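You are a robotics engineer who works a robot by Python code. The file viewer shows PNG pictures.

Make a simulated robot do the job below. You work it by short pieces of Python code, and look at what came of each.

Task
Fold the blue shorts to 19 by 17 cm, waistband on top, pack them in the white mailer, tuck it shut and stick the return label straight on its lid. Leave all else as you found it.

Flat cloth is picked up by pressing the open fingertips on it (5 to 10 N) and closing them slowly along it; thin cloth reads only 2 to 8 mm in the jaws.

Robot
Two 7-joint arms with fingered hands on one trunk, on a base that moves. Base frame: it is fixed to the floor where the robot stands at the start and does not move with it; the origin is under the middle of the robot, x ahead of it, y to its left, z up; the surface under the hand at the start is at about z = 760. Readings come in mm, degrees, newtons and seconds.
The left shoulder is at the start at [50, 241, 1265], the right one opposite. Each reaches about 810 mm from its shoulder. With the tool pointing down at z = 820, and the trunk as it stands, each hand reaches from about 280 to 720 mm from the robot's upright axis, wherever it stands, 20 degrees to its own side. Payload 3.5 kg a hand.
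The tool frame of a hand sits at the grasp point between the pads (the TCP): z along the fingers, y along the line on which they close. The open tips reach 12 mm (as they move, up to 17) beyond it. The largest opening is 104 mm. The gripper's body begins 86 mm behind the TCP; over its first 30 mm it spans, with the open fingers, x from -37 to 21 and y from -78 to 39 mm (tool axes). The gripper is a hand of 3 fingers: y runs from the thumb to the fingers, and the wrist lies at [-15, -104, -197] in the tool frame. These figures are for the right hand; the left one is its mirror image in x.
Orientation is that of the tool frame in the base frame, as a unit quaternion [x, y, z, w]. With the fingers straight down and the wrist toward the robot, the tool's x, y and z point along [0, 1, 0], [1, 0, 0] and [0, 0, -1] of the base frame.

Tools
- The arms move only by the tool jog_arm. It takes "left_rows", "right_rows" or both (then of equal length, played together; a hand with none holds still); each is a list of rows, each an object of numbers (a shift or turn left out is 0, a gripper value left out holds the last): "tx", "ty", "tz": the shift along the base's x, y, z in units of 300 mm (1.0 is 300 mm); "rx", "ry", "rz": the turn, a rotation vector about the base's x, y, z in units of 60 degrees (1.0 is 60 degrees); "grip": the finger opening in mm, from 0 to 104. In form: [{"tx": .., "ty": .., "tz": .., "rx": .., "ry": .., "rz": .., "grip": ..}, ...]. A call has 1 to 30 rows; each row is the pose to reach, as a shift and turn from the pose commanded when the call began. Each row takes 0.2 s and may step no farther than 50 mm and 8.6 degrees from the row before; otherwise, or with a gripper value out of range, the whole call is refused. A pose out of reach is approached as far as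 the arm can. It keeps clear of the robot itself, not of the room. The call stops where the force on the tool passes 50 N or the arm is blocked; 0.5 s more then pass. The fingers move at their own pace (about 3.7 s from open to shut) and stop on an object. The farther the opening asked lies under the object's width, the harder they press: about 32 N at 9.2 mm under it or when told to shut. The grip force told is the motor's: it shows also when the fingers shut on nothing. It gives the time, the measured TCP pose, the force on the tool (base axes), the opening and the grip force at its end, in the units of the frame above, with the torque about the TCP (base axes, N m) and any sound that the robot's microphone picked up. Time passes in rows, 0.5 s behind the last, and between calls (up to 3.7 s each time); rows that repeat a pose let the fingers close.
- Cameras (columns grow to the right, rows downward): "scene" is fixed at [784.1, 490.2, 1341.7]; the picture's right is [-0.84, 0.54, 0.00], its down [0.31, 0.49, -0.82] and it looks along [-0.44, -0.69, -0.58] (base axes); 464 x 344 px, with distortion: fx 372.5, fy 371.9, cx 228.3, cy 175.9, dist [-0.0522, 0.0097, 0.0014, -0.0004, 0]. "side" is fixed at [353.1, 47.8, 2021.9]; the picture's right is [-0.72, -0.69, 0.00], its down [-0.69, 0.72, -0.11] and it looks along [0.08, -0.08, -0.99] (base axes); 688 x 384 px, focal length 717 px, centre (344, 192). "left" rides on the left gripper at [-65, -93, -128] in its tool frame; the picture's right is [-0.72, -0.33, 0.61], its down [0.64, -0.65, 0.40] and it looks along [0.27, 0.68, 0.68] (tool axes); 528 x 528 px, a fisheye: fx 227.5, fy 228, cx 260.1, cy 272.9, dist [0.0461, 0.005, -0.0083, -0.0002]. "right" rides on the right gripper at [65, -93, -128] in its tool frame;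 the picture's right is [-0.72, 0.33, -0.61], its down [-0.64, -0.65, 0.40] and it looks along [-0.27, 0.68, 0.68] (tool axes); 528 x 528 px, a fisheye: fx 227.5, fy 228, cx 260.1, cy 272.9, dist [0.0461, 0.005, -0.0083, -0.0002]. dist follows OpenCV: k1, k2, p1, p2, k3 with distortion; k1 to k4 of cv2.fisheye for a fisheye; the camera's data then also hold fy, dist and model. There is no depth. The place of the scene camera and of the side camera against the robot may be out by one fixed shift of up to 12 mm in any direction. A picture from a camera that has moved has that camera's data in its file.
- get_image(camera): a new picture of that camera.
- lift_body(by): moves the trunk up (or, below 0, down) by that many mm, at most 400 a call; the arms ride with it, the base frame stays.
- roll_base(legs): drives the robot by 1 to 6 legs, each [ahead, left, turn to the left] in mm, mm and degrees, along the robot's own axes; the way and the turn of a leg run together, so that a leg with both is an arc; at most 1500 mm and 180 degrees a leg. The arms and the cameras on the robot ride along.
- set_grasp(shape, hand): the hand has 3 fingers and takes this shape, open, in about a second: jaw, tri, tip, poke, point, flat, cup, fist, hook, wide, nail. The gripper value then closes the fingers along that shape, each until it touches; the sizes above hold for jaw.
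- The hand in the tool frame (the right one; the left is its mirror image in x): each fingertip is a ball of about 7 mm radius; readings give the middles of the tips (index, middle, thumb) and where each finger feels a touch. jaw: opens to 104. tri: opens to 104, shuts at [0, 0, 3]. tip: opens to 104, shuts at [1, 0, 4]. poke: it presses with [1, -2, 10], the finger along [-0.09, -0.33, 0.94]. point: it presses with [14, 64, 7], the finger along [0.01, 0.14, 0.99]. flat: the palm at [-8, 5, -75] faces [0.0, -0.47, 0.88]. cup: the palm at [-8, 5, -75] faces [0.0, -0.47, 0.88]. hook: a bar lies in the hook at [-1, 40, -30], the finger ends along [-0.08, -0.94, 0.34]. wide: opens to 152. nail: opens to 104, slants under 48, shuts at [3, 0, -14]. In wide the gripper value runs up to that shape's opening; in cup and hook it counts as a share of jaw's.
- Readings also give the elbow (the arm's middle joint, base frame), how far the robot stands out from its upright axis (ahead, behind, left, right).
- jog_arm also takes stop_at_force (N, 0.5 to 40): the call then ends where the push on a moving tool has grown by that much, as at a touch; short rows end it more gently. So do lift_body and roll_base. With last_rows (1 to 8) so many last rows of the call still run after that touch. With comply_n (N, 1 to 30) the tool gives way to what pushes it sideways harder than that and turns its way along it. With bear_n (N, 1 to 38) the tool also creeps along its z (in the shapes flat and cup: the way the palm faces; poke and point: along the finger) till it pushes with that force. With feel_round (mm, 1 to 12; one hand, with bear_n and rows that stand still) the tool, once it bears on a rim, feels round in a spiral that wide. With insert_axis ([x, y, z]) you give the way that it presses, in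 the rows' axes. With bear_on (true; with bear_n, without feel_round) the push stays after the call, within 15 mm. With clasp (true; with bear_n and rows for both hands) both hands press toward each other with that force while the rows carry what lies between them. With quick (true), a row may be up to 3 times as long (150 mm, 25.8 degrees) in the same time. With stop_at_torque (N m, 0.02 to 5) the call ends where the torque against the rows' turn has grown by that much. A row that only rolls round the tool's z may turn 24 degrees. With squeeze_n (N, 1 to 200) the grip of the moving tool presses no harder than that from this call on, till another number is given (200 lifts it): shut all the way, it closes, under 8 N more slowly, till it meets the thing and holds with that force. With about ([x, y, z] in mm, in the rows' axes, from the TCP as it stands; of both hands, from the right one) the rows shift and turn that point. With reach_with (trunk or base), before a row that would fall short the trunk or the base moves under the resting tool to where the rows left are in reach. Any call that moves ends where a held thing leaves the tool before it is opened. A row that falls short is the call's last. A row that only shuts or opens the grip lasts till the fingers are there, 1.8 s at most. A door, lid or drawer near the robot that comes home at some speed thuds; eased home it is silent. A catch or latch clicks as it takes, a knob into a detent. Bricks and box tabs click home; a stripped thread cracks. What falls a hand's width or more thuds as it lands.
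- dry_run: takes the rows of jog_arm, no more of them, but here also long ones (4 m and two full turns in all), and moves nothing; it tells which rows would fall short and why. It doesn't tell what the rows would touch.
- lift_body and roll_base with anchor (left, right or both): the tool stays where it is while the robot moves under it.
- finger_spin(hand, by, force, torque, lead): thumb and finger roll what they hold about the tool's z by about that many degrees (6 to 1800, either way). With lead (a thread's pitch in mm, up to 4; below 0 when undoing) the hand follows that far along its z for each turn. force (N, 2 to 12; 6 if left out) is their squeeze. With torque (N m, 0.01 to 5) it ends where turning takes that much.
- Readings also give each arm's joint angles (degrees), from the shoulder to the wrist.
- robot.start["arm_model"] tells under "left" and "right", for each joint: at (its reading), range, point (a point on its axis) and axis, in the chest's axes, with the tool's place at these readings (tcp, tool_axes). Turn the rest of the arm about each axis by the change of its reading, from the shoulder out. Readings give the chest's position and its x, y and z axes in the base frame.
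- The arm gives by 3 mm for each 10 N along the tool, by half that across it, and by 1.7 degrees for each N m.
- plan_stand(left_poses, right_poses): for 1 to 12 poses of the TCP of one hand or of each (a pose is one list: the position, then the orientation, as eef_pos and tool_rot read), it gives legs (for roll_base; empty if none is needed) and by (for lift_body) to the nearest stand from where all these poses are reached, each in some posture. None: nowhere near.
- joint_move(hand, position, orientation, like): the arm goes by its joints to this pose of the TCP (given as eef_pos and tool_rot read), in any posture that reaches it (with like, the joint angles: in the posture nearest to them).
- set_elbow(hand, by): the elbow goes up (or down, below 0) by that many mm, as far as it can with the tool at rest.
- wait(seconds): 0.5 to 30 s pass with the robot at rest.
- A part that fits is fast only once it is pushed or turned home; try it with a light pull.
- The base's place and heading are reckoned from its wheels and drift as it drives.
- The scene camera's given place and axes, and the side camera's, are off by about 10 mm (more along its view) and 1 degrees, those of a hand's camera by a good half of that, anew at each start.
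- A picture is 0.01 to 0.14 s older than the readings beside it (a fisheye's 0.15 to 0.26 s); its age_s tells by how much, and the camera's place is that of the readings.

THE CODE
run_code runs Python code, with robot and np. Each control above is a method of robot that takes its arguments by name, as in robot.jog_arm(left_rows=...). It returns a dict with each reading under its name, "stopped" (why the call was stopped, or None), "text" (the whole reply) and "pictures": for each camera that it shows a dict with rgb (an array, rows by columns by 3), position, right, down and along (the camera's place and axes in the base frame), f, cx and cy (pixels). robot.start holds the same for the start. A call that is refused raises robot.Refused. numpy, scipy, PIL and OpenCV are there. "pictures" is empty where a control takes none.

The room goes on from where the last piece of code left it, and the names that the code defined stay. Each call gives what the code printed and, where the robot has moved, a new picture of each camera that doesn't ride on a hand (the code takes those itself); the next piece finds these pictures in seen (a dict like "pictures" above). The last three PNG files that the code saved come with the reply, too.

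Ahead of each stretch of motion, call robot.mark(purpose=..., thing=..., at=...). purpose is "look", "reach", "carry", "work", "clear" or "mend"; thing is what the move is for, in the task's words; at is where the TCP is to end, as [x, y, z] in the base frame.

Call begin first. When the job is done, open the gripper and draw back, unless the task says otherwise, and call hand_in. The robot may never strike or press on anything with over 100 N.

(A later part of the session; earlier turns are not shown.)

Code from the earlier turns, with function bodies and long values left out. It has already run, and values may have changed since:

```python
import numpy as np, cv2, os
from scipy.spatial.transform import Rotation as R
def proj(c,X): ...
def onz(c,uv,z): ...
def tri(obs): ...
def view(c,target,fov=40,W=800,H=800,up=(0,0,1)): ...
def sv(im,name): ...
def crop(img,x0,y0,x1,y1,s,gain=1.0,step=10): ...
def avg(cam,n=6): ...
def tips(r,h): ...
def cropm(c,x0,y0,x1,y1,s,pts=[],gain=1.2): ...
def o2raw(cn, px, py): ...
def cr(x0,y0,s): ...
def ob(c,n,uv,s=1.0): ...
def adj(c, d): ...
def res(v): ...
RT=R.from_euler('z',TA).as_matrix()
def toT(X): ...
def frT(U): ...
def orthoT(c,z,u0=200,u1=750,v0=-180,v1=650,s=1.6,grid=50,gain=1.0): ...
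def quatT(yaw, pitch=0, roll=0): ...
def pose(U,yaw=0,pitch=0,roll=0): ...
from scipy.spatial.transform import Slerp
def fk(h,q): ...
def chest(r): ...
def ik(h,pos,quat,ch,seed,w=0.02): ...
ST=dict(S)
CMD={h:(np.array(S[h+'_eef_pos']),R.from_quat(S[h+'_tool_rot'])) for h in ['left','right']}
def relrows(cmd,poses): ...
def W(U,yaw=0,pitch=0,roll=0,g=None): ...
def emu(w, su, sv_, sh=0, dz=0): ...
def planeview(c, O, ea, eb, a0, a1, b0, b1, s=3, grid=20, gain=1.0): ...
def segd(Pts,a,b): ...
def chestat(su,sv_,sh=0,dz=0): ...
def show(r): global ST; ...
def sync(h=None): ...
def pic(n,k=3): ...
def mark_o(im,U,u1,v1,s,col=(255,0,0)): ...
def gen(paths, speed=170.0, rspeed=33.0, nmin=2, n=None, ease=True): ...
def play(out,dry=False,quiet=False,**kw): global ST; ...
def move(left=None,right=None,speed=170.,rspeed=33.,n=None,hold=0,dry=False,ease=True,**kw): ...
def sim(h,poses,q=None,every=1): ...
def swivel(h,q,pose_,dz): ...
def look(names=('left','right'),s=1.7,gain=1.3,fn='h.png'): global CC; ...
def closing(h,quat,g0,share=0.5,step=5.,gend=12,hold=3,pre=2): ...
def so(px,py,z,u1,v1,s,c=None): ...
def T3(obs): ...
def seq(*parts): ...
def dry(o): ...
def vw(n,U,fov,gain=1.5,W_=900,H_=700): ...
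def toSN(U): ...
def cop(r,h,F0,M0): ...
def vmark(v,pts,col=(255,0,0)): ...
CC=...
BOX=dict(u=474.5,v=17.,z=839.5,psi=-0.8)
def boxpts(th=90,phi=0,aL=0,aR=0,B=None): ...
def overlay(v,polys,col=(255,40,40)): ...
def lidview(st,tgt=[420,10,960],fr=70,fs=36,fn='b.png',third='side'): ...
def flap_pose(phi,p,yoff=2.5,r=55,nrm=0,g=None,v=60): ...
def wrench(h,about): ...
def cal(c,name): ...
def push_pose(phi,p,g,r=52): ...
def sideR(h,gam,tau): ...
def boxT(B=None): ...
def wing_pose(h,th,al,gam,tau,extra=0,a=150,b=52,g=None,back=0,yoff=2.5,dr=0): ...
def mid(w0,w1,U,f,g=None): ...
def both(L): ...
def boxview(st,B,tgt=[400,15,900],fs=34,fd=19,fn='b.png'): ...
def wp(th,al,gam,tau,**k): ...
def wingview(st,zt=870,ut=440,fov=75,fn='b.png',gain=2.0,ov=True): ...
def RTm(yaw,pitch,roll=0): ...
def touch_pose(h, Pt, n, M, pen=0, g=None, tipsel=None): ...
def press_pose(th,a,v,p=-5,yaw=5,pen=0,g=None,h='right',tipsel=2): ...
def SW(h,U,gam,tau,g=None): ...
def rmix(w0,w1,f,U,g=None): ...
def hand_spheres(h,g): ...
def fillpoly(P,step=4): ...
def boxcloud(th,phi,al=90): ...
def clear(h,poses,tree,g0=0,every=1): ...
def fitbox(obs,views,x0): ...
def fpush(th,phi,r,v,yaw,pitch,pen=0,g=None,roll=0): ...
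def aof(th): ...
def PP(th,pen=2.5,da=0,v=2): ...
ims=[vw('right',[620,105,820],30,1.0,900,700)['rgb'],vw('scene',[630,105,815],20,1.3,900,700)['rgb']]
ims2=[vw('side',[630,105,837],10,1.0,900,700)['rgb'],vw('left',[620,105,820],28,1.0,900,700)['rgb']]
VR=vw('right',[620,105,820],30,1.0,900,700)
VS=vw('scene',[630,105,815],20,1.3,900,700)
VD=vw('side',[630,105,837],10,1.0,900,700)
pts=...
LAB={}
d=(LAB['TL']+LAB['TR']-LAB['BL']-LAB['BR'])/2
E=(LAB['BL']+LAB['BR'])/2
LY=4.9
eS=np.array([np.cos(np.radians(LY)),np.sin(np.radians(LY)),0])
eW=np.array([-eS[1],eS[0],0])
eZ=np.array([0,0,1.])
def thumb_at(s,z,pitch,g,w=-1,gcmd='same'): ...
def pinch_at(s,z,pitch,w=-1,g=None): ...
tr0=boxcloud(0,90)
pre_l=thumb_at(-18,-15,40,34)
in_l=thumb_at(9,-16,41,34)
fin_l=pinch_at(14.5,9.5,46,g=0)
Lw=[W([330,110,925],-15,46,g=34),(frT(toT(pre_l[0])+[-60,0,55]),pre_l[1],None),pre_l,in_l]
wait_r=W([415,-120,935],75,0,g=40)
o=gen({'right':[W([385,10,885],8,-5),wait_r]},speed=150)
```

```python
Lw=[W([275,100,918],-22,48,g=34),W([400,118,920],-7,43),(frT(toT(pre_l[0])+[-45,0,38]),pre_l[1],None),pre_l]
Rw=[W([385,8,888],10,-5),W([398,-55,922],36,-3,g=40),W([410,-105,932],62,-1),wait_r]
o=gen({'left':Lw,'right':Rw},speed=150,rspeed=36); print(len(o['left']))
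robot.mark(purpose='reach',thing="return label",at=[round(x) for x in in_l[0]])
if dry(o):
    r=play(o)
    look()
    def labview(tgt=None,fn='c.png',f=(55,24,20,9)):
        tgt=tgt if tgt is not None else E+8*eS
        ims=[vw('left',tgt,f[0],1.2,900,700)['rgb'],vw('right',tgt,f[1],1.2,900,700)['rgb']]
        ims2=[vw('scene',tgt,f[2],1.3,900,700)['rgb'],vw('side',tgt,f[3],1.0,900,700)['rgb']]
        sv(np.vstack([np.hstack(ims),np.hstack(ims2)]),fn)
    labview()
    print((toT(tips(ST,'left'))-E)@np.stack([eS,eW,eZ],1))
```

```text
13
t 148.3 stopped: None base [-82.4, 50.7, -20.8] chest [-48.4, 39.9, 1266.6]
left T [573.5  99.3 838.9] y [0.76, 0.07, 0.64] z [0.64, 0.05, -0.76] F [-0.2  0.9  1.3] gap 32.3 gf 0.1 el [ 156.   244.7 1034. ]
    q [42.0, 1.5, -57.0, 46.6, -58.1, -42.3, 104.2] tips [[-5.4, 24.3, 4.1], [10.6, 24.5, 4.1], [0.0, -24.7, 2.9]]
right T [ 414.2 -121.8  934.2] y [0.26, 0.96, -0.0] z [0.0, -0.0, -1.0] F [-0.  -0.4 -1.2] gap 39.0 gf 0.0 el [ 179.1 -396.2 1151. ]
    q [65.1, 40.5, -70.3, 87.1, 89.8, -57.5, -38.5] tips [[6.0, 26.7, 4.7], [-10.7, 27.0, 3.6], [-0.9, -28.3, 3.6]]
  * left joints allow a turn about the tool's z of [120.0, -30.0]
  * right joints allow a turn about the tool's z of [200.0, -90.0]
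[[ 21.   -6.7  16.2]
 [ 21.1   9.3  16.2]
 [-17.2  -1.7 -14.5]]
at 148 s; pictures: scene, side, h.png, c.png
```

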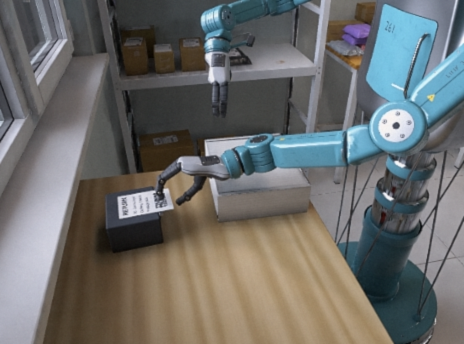

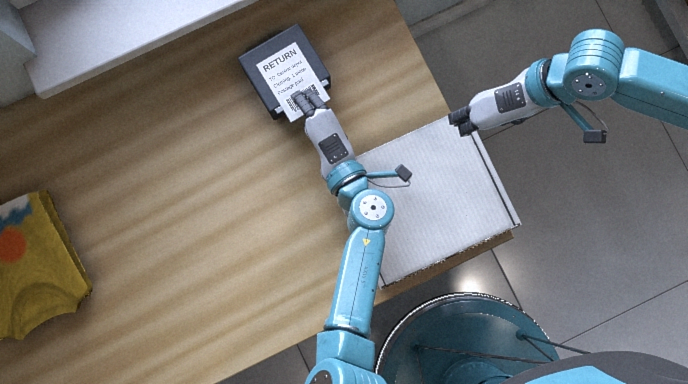

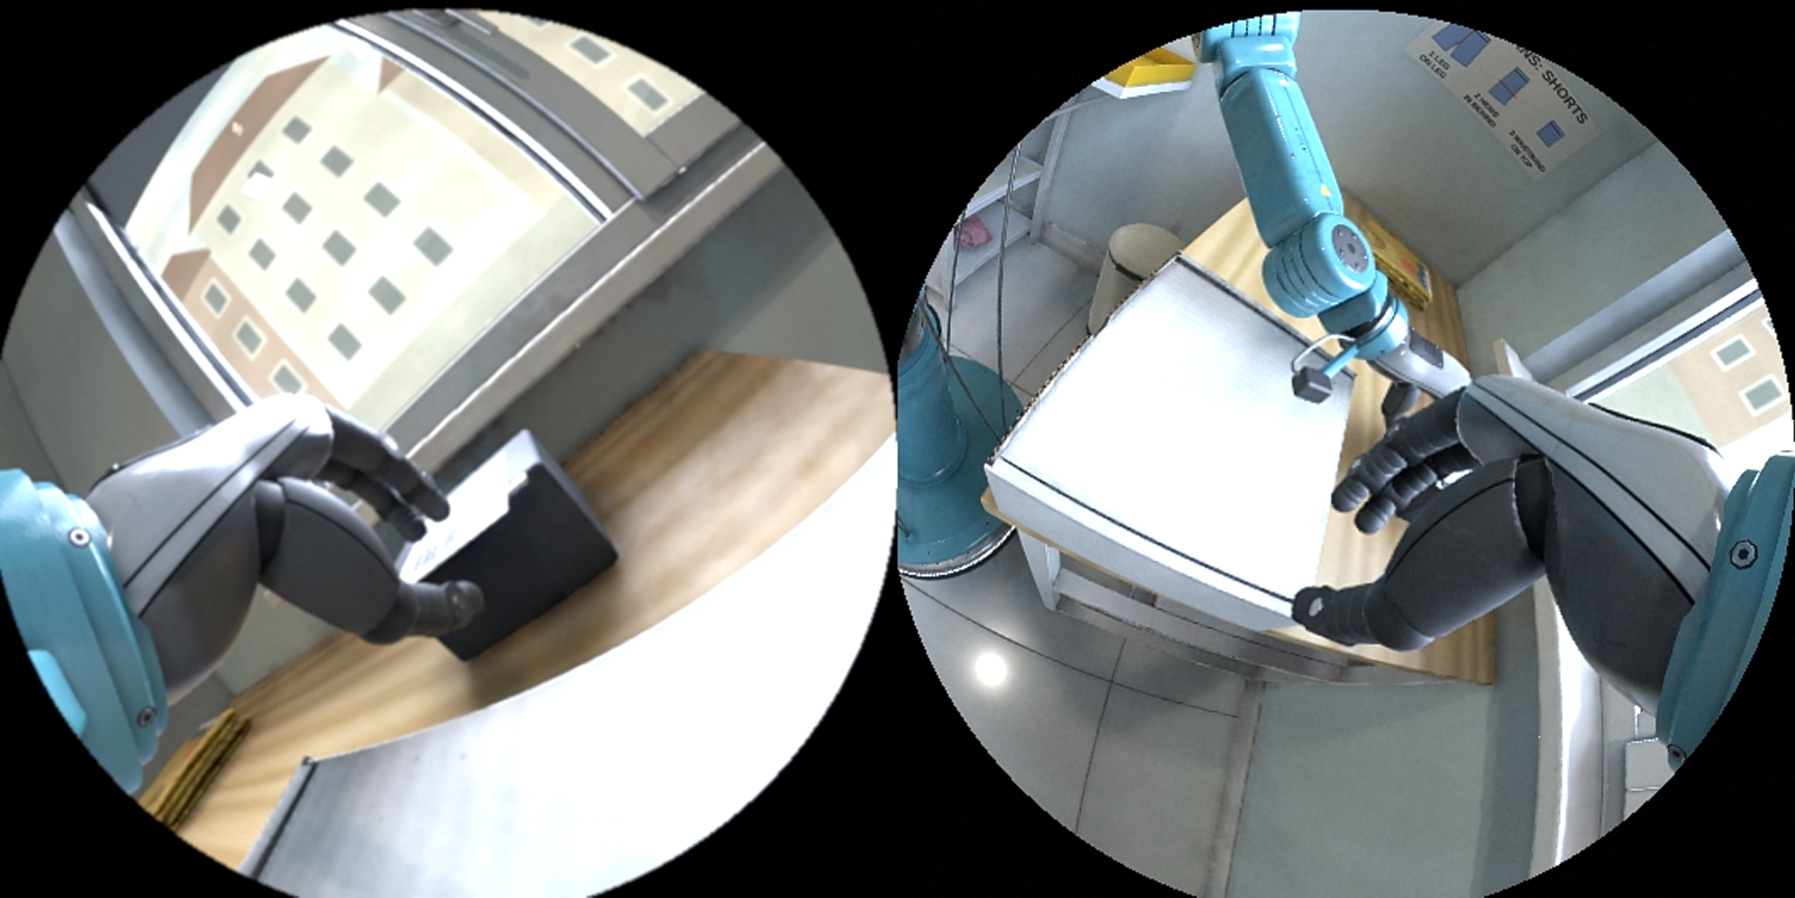

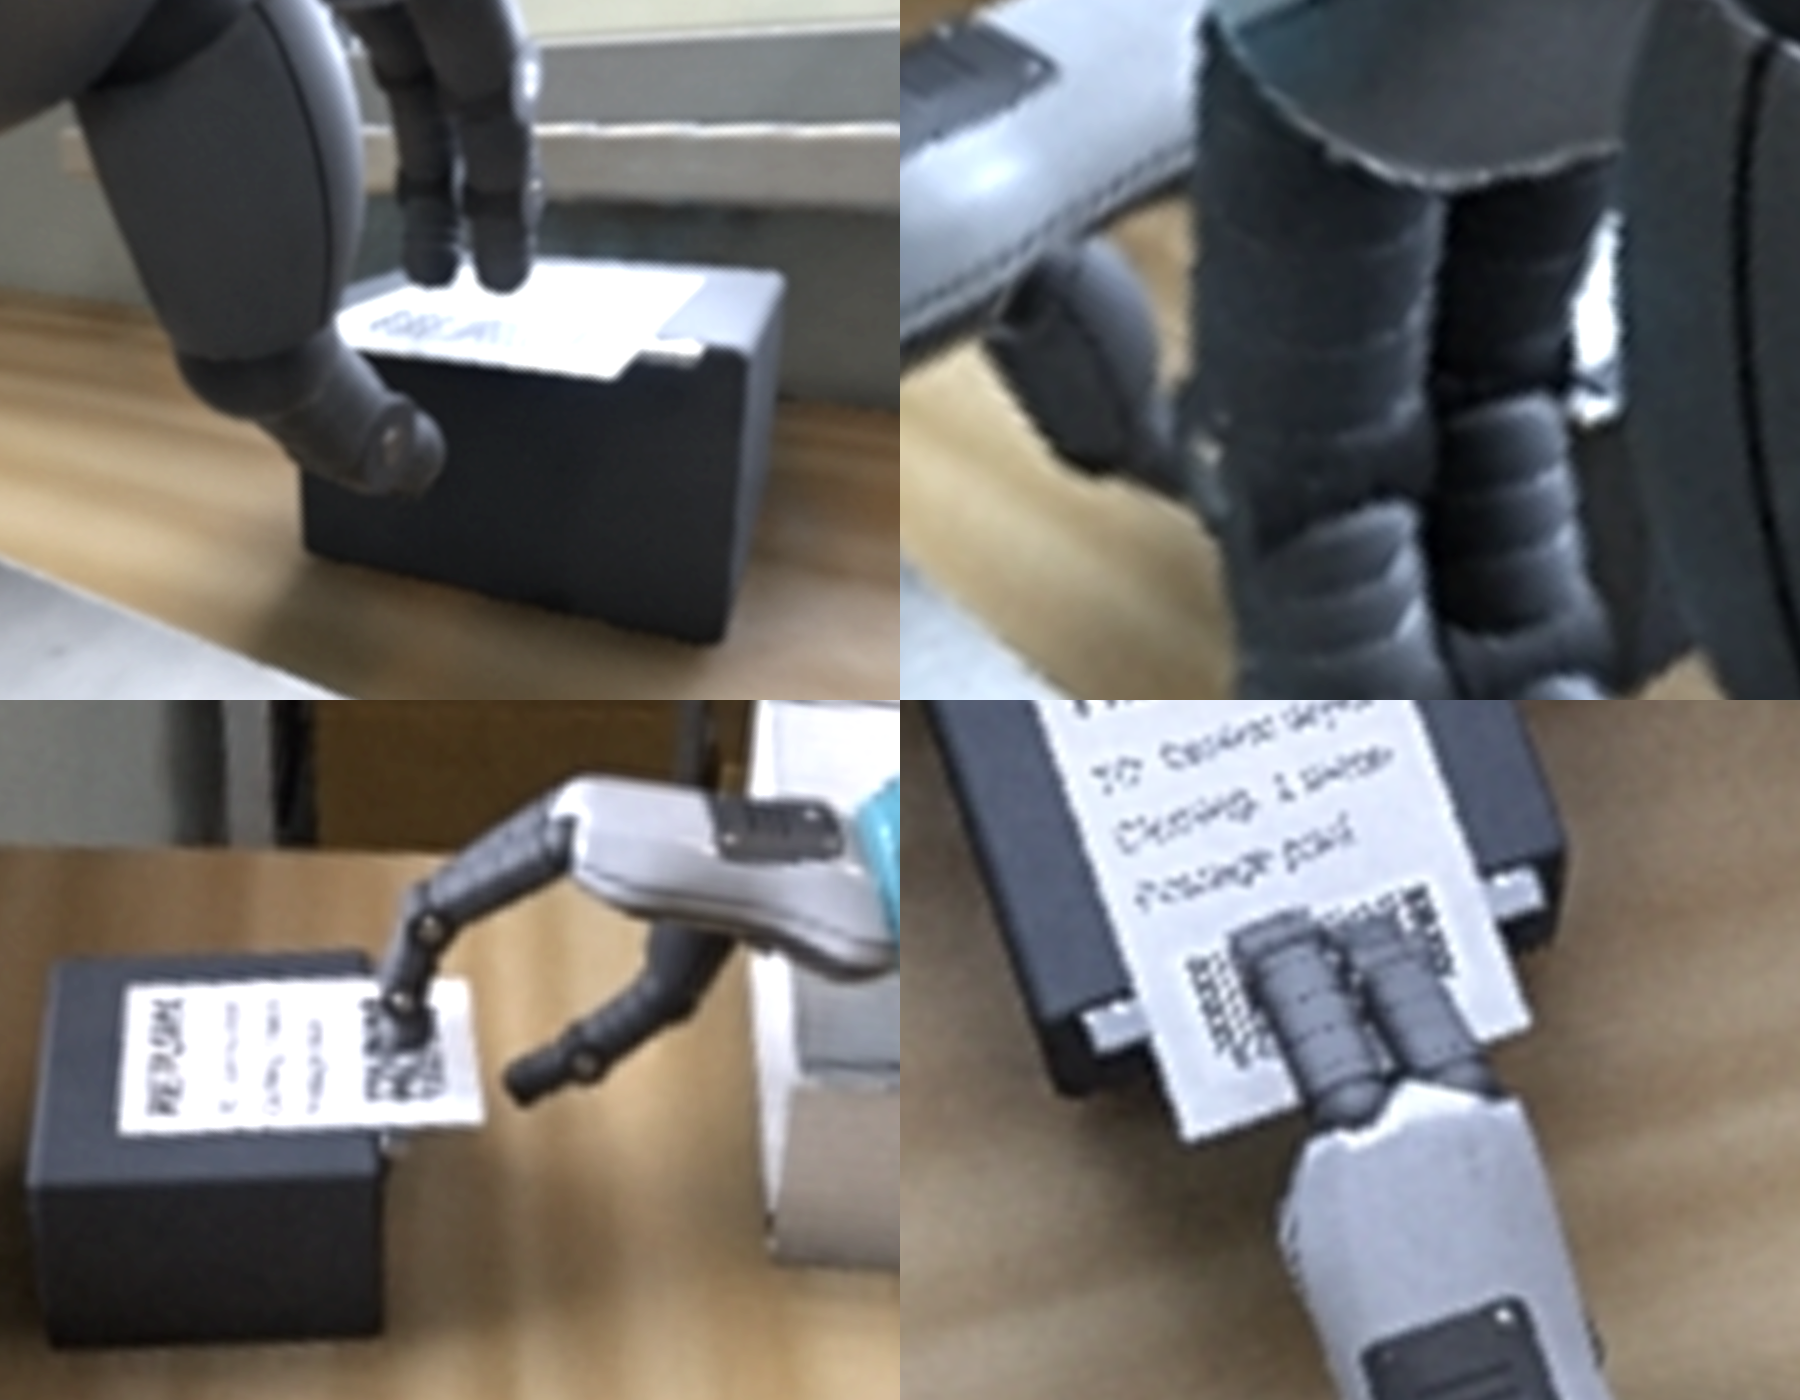

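```python
tgt=E+8*eS
VL=vw('left',tgt,55,1.2,900,700); VS=vw('scene',tgt,20,1.3,900,700); VD=vw('side',tgt,9,1.0,900,700)
LF=np.stack([eS,eW,eZ],1)
X,e=T3([(VL,(619,379)),(VS,(470-0,980-700)),(VD,(1531-900,1027-700))]); print((X-E)@LF,e)
print('pred BR',proj(VL,frT(LAB['BR'])[None]),'BL',proj(VL,frT(LAB['BL'])[None]),'TR',proj(VL,frT(LAB['TR'])[None]))
print('tips left view',proj(VL,tips(ST,'left')),'scene',proj(VS,tips(ST,'left')))
for k in (3,4,5): pass
```

```text
[ -0.3 -38.1   0.3] [0.5, 0.7, 0.6]
pred BR [[617.6 381.8]] BL [[279.2 341.1]] TR [[706.5 278.7]]
tips left view [[501.9 268.5]
 [436.2 263.9]
 [404.7 454. ]] scene [[408.8 299.5]
 [410.7 329.5]
 [525.7 378.7]]
at 148 s; pictures: none, as the robot has not moved
```

```python
rows=[thumb_at(-10,-15.5,40.3,34),thumb_at(1,-16,40.7,34),thumb_at(8,-15,41,34),thumb_at(9.5,-11,42,29),thumb_at(9.8,-7,43,24),thumb_at(9.8,-3.5,44,19)]
o={'left':rows}
if dry(o):
    r=play(o,squeeze_n=25)
    look(); labview(f=(55,24,14,9))
    print((toT(tips(ST,'left'))-E)@LF)
```

```text
t 150.0 stopped: None base [-82.4, 50.6, -20.8] chest [-48.4, 39.9, 1266.5]
left T [594.3 100.9 845.7] y [0.71, 0.07, 0.7] z [0.7, 0.06, -0.72] F [1.1 0.5 1.2] gap 21.6 gf 13.4 el [ 175.1  225.3 1053. ]
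    q [47.9, -1.7, -65.2, 33.9, -63.5, -42.8, 119.5] tips [[-5.9, 14.1, 3.5], [11.0, 17.1, 3.0], [-1.0, -11.3, 1.4]]
right T [ 414.2 -121.8  934.2] y [0.26, 0.96, 0.0] z [0.0, 0.0, -1.0] F [-0.  -0.5 -1.3] gap 39.0 gf 0.0 el [ 179.1 -396.2 1151. ]
    q [65.1, 40.5, -70.3, 87.1, 89.8, -57.5, -38.5] tips [[6.0, 26.7, 4.7], [-10.7, 27.0, 3.6], [-0.9, -28.3, 3.6]]
  * left joints allow a turn about the tool's z of [110.0, -10.0]
[[33.2 -7.5 17.8]
 [34.9  9.4 20.1]
 [13.5 -2.7  1.5]]
at 150 s; pictures: scene, side, h.png, c.png
```

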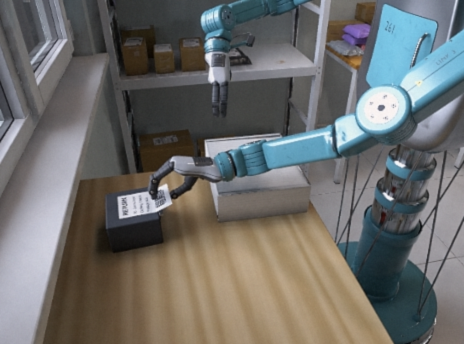

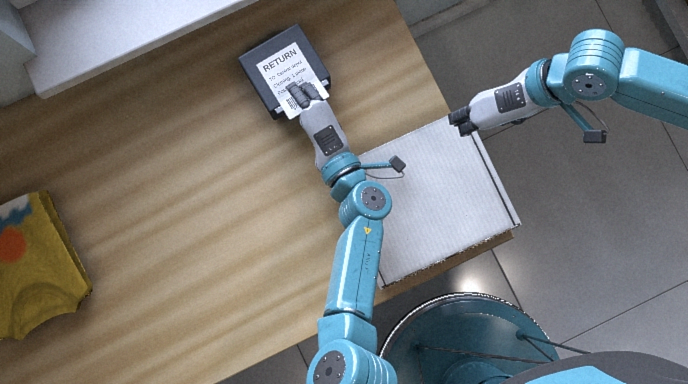

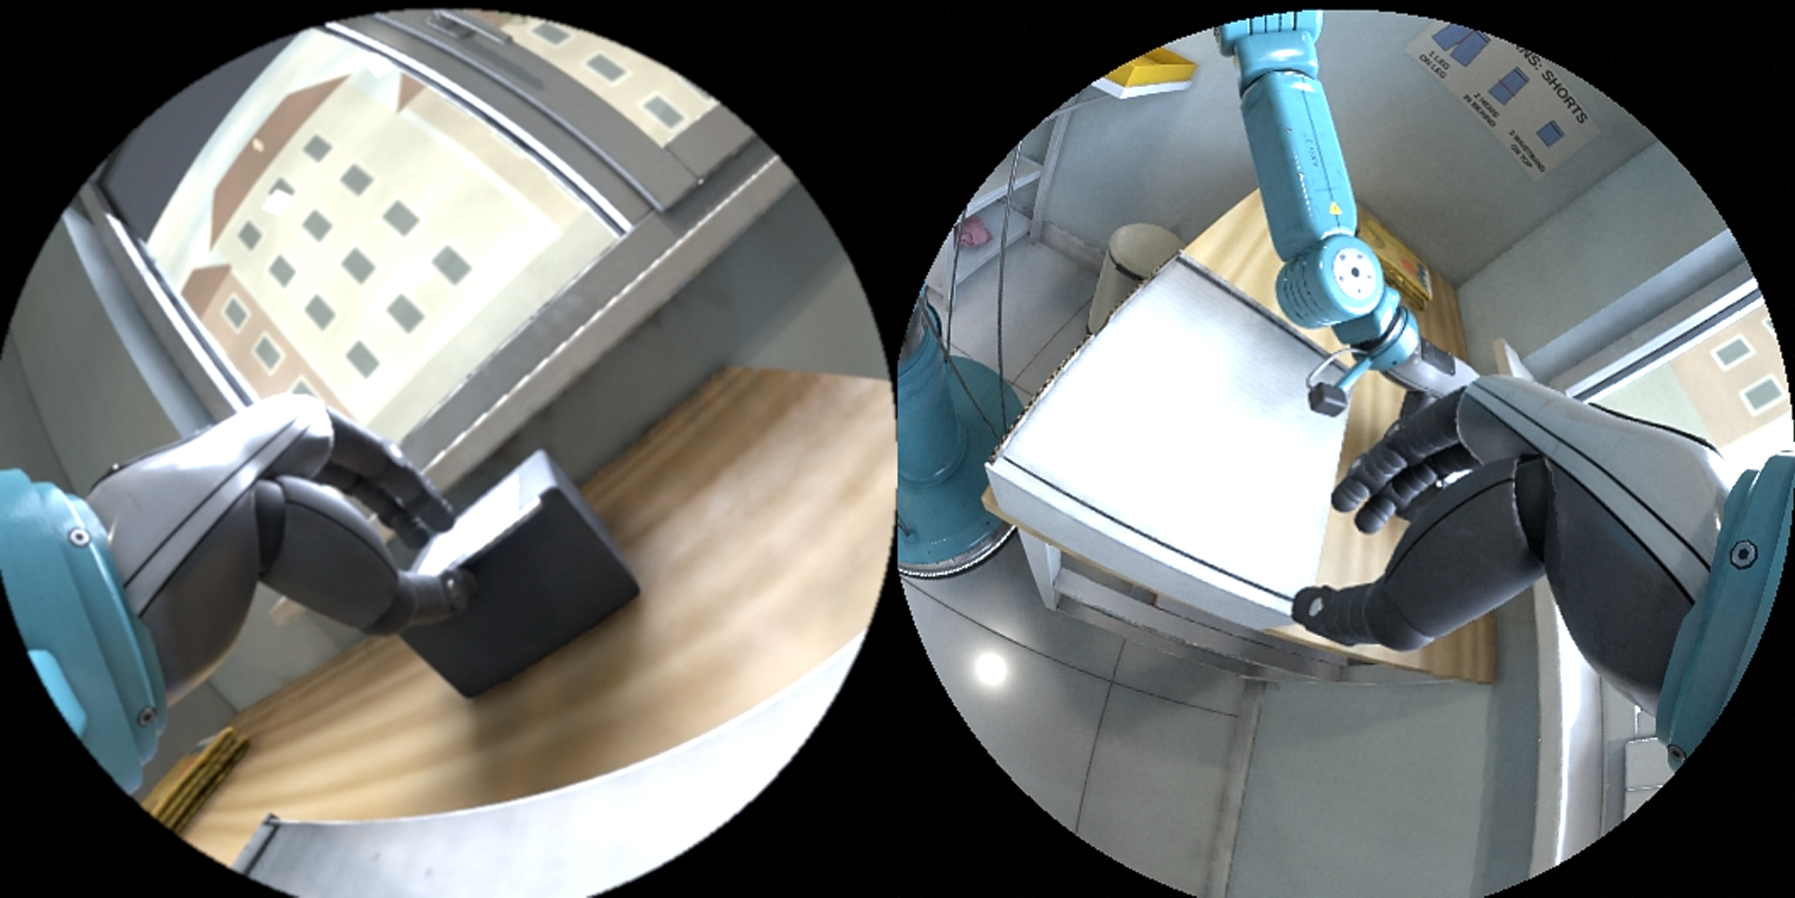

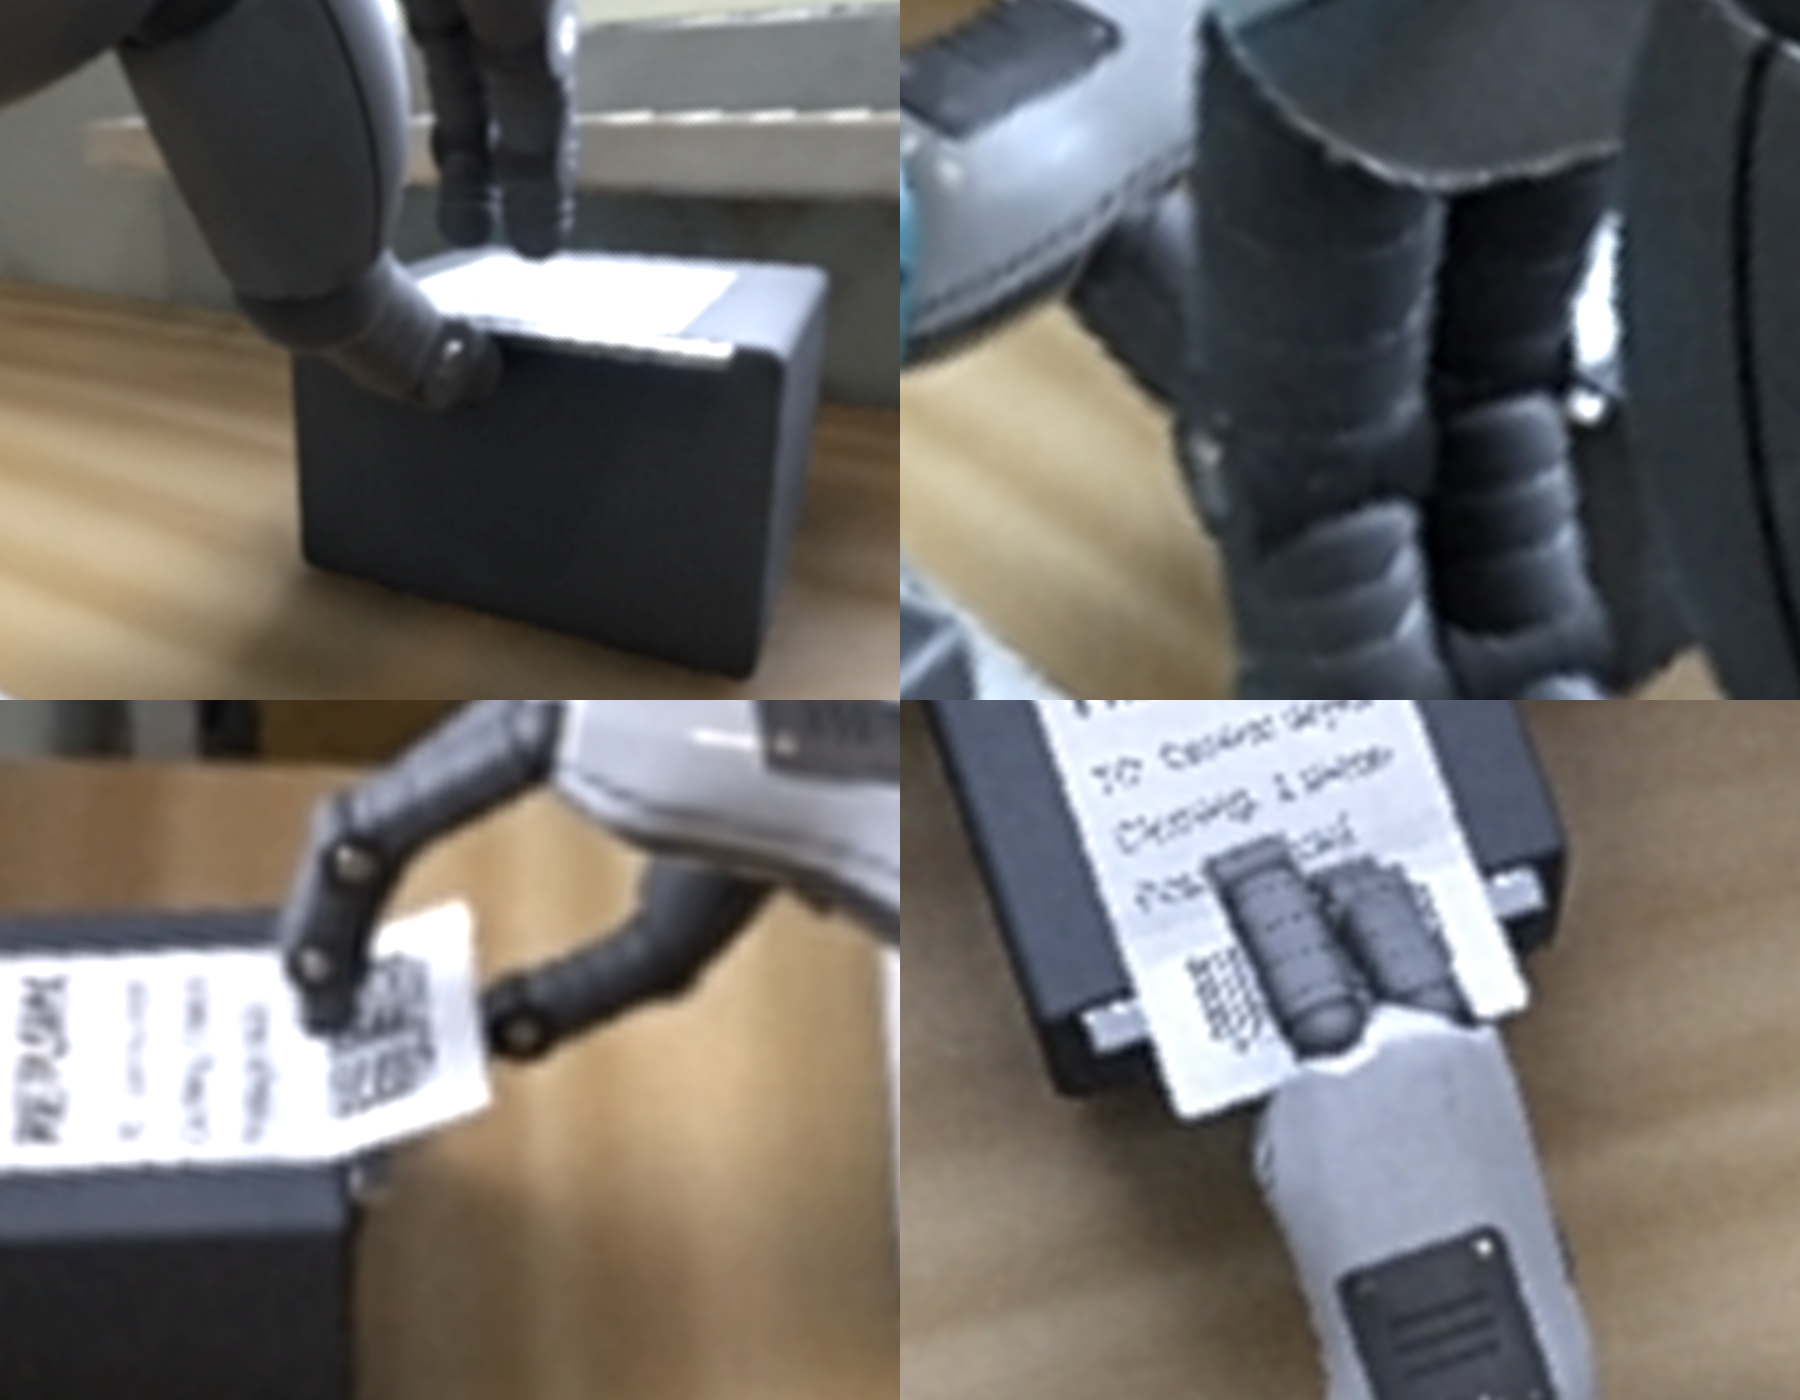

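```python
print((toT(CMD['left'][0])-E)@LF)
tg=pinch_at(18.5,16.5,46); p0=CMD['left'][0]; sl=Slerp([0,1],R.concatenate([CMD['left'][1],tg[1]]))
print((toT(tg[0])-E)@LF)
rows=[(p0+(tg[0]-p0)*f,sl(f),0) for f in (.35,.7,.92,1,1)]
o={'left':rows}
r=play(o,squeeze_n=25)
look(); labview(tgt=E+18*eS+12*eZ,f=(55,24,14,9))
print((toT(tips(ST,'left'))-E)@LF)
```

```text
[19.9 -1.  10.5]
[16.  -1.  18.9]
t 151.5 stopped: None base [-82.3, 50.6, -20.8] chest [-48.1, 39.7, 1266.5]
left T [591.4 101.3 854.2] y [0.69, 0.07, 0.72] z [0.72, 0.06, -0.69] F [3.5 0.6 1.1] gap 0.0 gf 25.3 el [ 171.2  235.6 1048. ]
    q [46.7, 0.2, -64.9, 38.7, -63.7, -44.8, 117.7] tips [[-5.0, 3.8, 4.6], [10.5, 4.3, 3.0], [0.5, -5.0, 1.7]]
right T [ 414.4 -121.9  934. ] y [0.26, 0.96, 0.0] z [0.0, 0.0, -1.0] F [-0.  -0.5 -1.4] gap 39.0 gf 0.1 el [ 179.1 -396.2 1151. ]
    q [65.1, 40.5, -70.3, 87.1, 89.8, -57.5, -38.5] tips [[6.0, 26.7, 4.7], [-10.7, 27.0, 3.6], [-0.9, -28.3, 3.6]]
  * left_touch [[-5.3, 0.1, 3.4], [10.3, 1.5, 2.7], [-0.2, 0.1, 2.6]]
  * left joints allow a turn about the tool's z of [120.0, -20.0]
[[23.7 -6.  18.5]
 [22.9  9.5 19.8]
 [15.5 -0.6 14.1]]
at 152 s; pictures: scene, side, h.png, c.png
```

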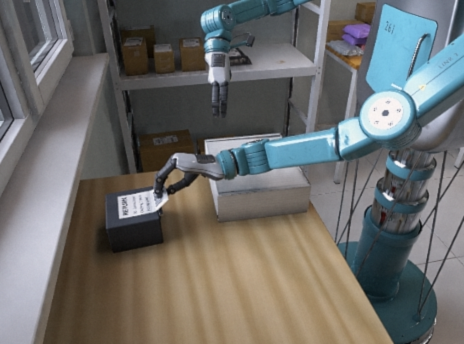

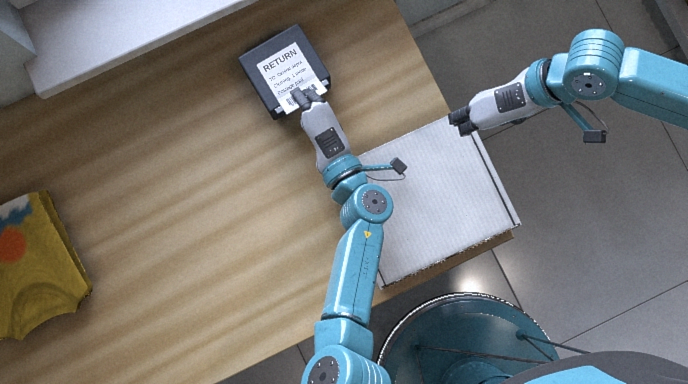

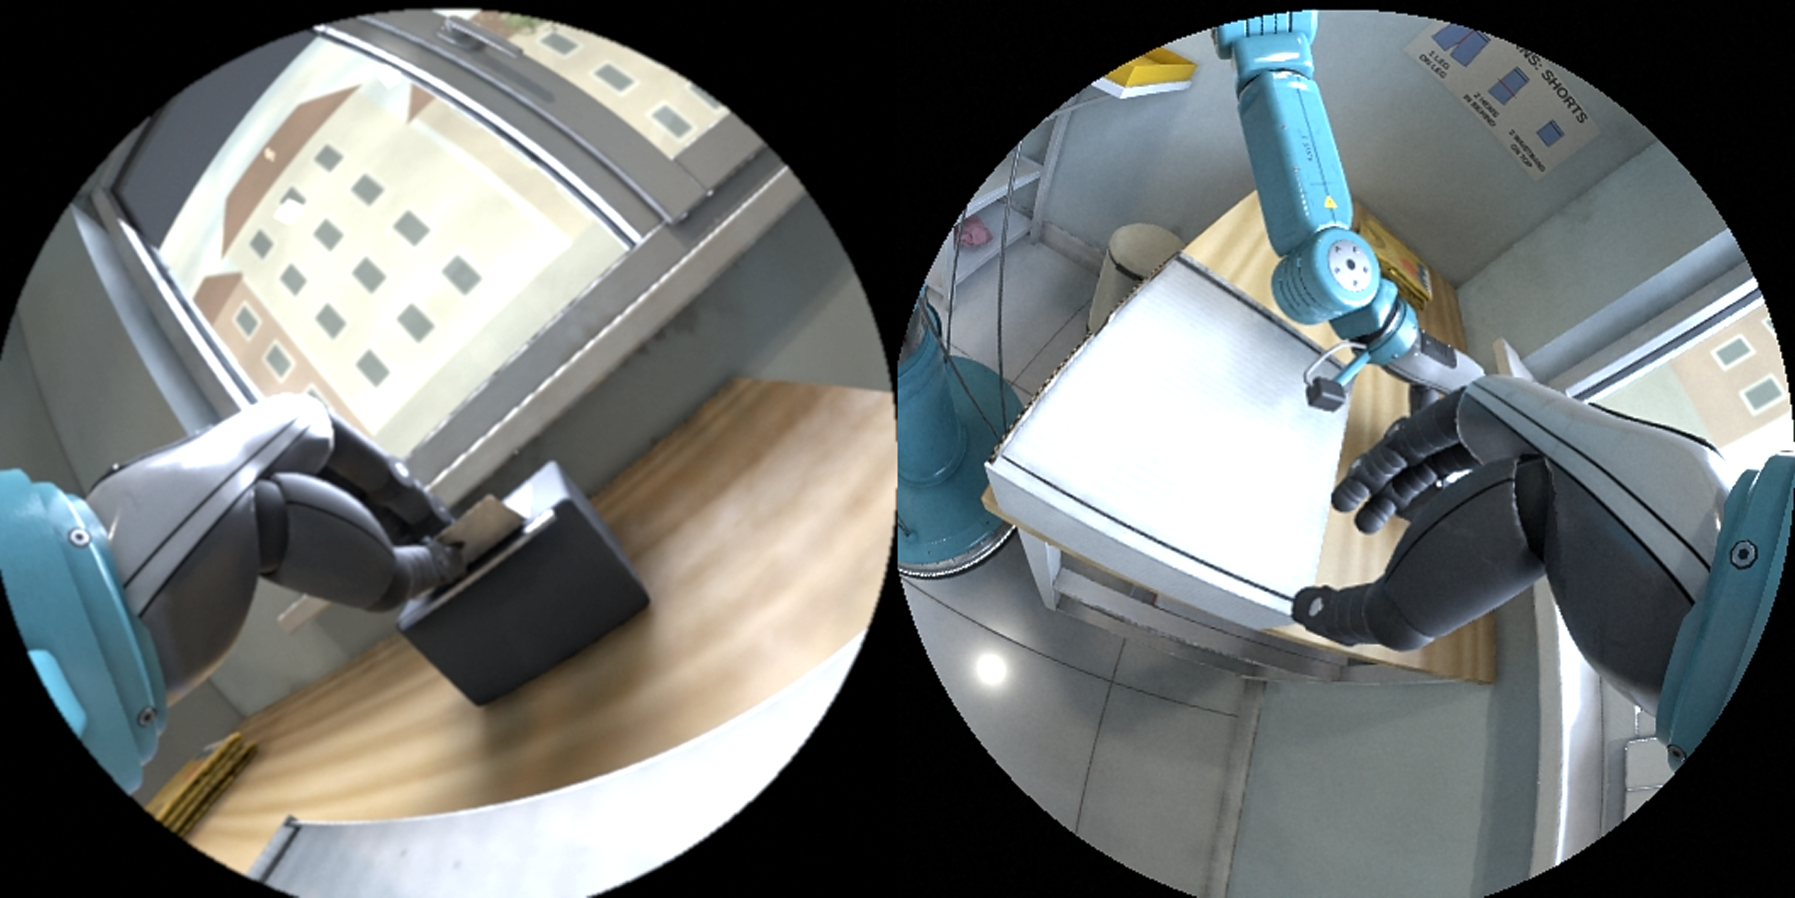

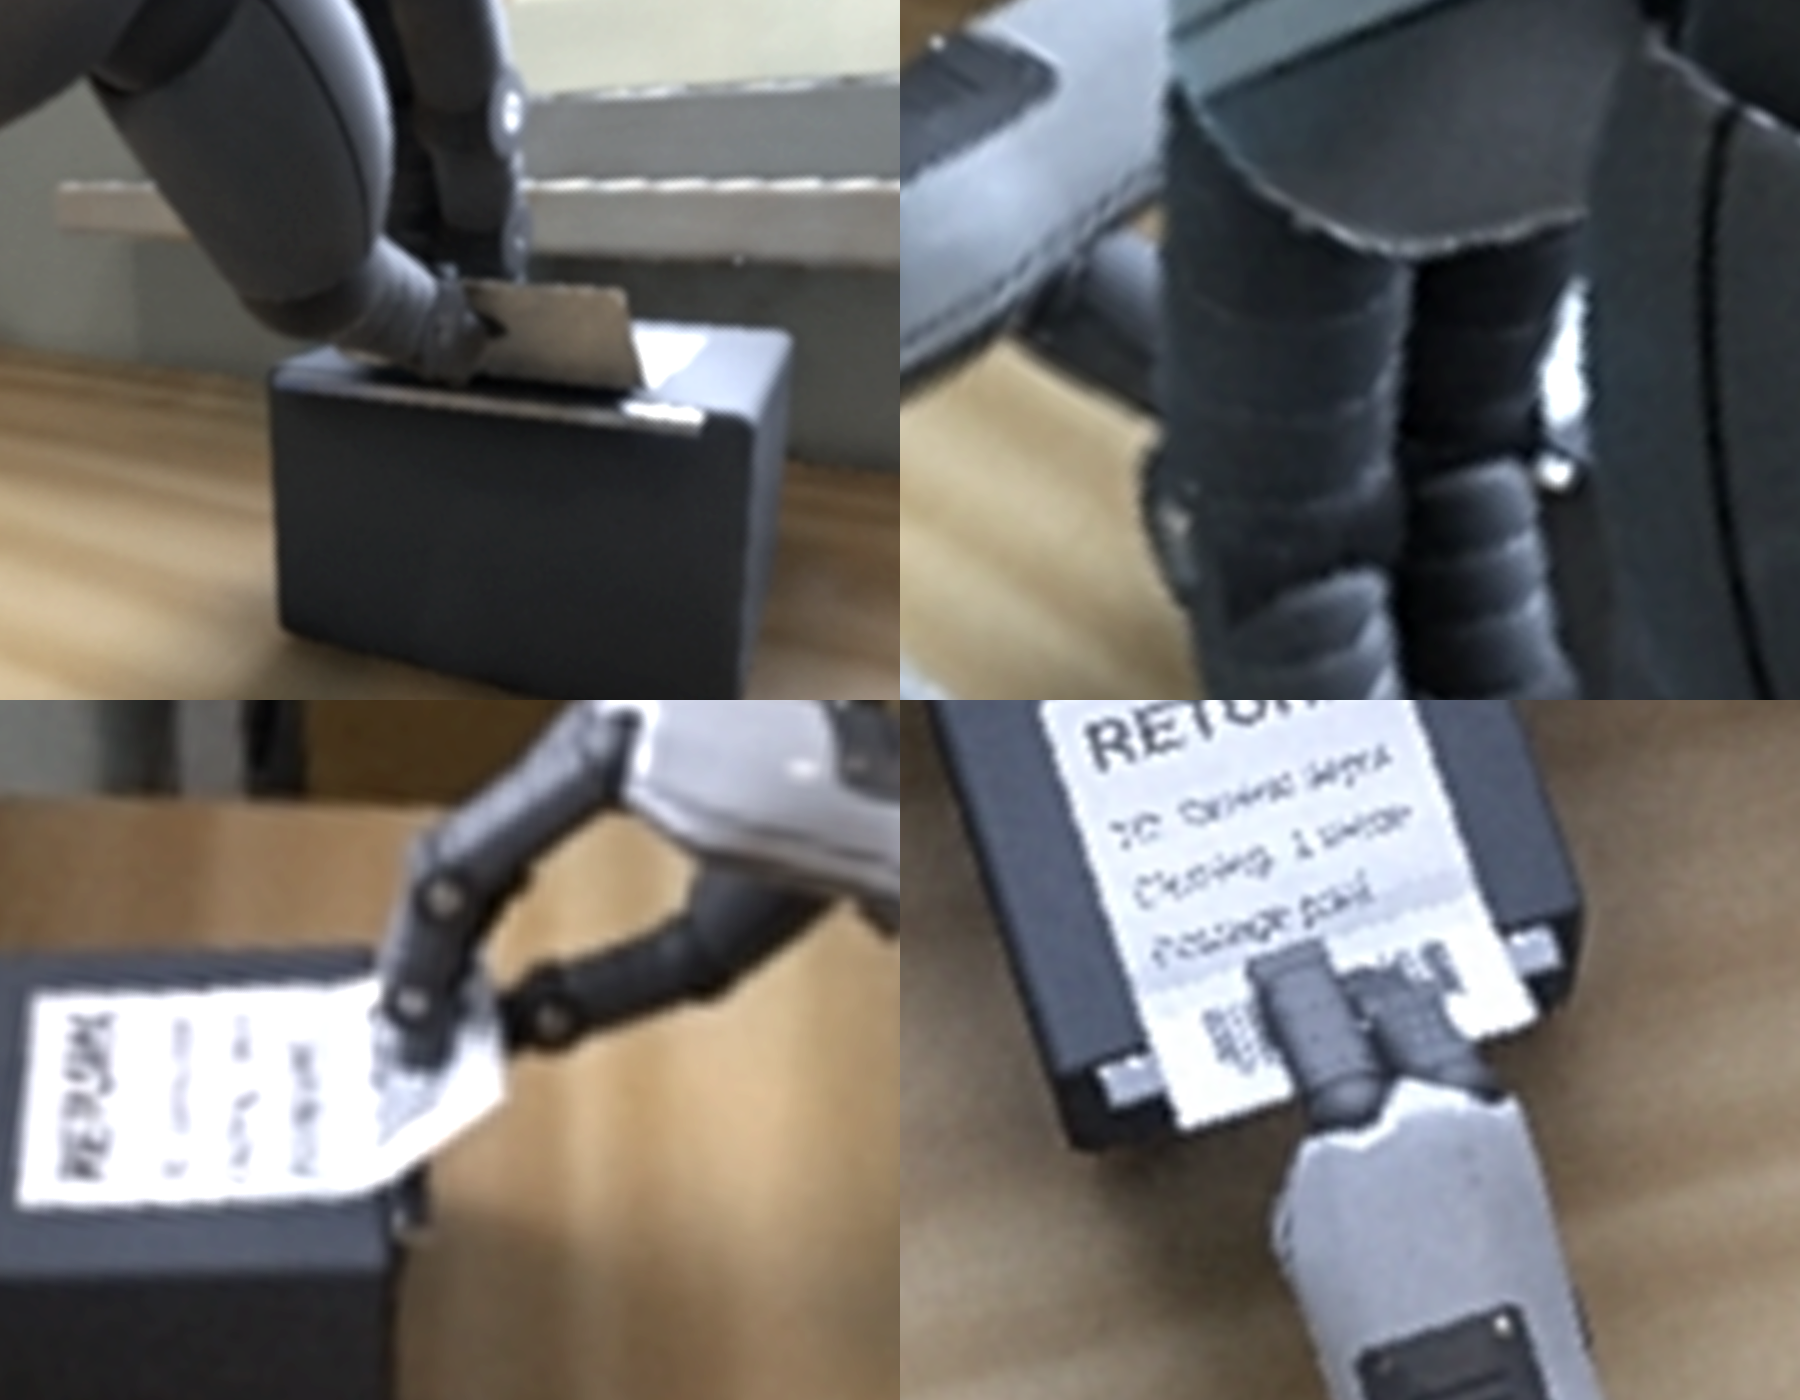

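```python
pk=[pinch_at(26,25,46),pinch_at(38,50,46),pinch_at(51,79,46),pinch_at(52,98,46)]
o=gen({'left':pk},speed=45); print(len(o['left']))
robot.mark(purpose='work',thing="return label",at=[round(x) for x in pk[-1][0]])
if dry(o):
    r=play(o,stop_at_force=7)
    print([l for l in r['text'].split('\n') if 'sound' in l or 'heard' in l])
    look(); labview(tgt=E+70*eS+50*eZ,f=(75,40,22,12))
    print((toT(tips(ST,'left'))-E)@LF)
```

```text
10
t 156.2 stopped: None base [-82.4, 50.7, -20.8] chest [-48.4, 39.9, 1266.6]
left T [623.1 102.9 936. ] y [0.69, 0.07, 0.72] z [0.72, 0.06, -0.69] F [0.6 0.8 1.5] gap 0.0 gf 24.7 el [ 190.4  261.1 1067. ]
    q [51.4, 4.9, -60.9, 52.7, -47.8, -45.2, 97.7] tips [[-5.5, 4.0, 4.4], [10.5, 4.3, 3.0], [0.5, -5.0, 1.7]]
right T [ 414.2 -121.8  934.1] y [0.26, 0.96, 0.0] z [0.0, 0.0, -1.0] F [ 0.  -0.4 -1.3] gap 39.0 gf 0.1 el [ 179.1 -396.2 1151. ]
    q [65.1, 40.5, -70.3, 87.1, 89.8, -57.5, -38.5] tips [[6.0, 26.7, 4.7], [-10.7, 27.0, 3.6], [-0.9, -28.3, 3.6]]
  * left_touch [[-6.6, -0.3, 3.5], [10.2, 0.3, 1.7], [0.8, 0.9, 2.0]]
  * left joints allow a turn about the tool's z of [120.0, -40.0]
[]
[[ 55.5  -7.7 100.6]
 [ 54.6   8.3 101.6]
 [ 47.3  -1.8  95.9]]
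at 156 s; pictures: scene, side, h.png, c.png
```

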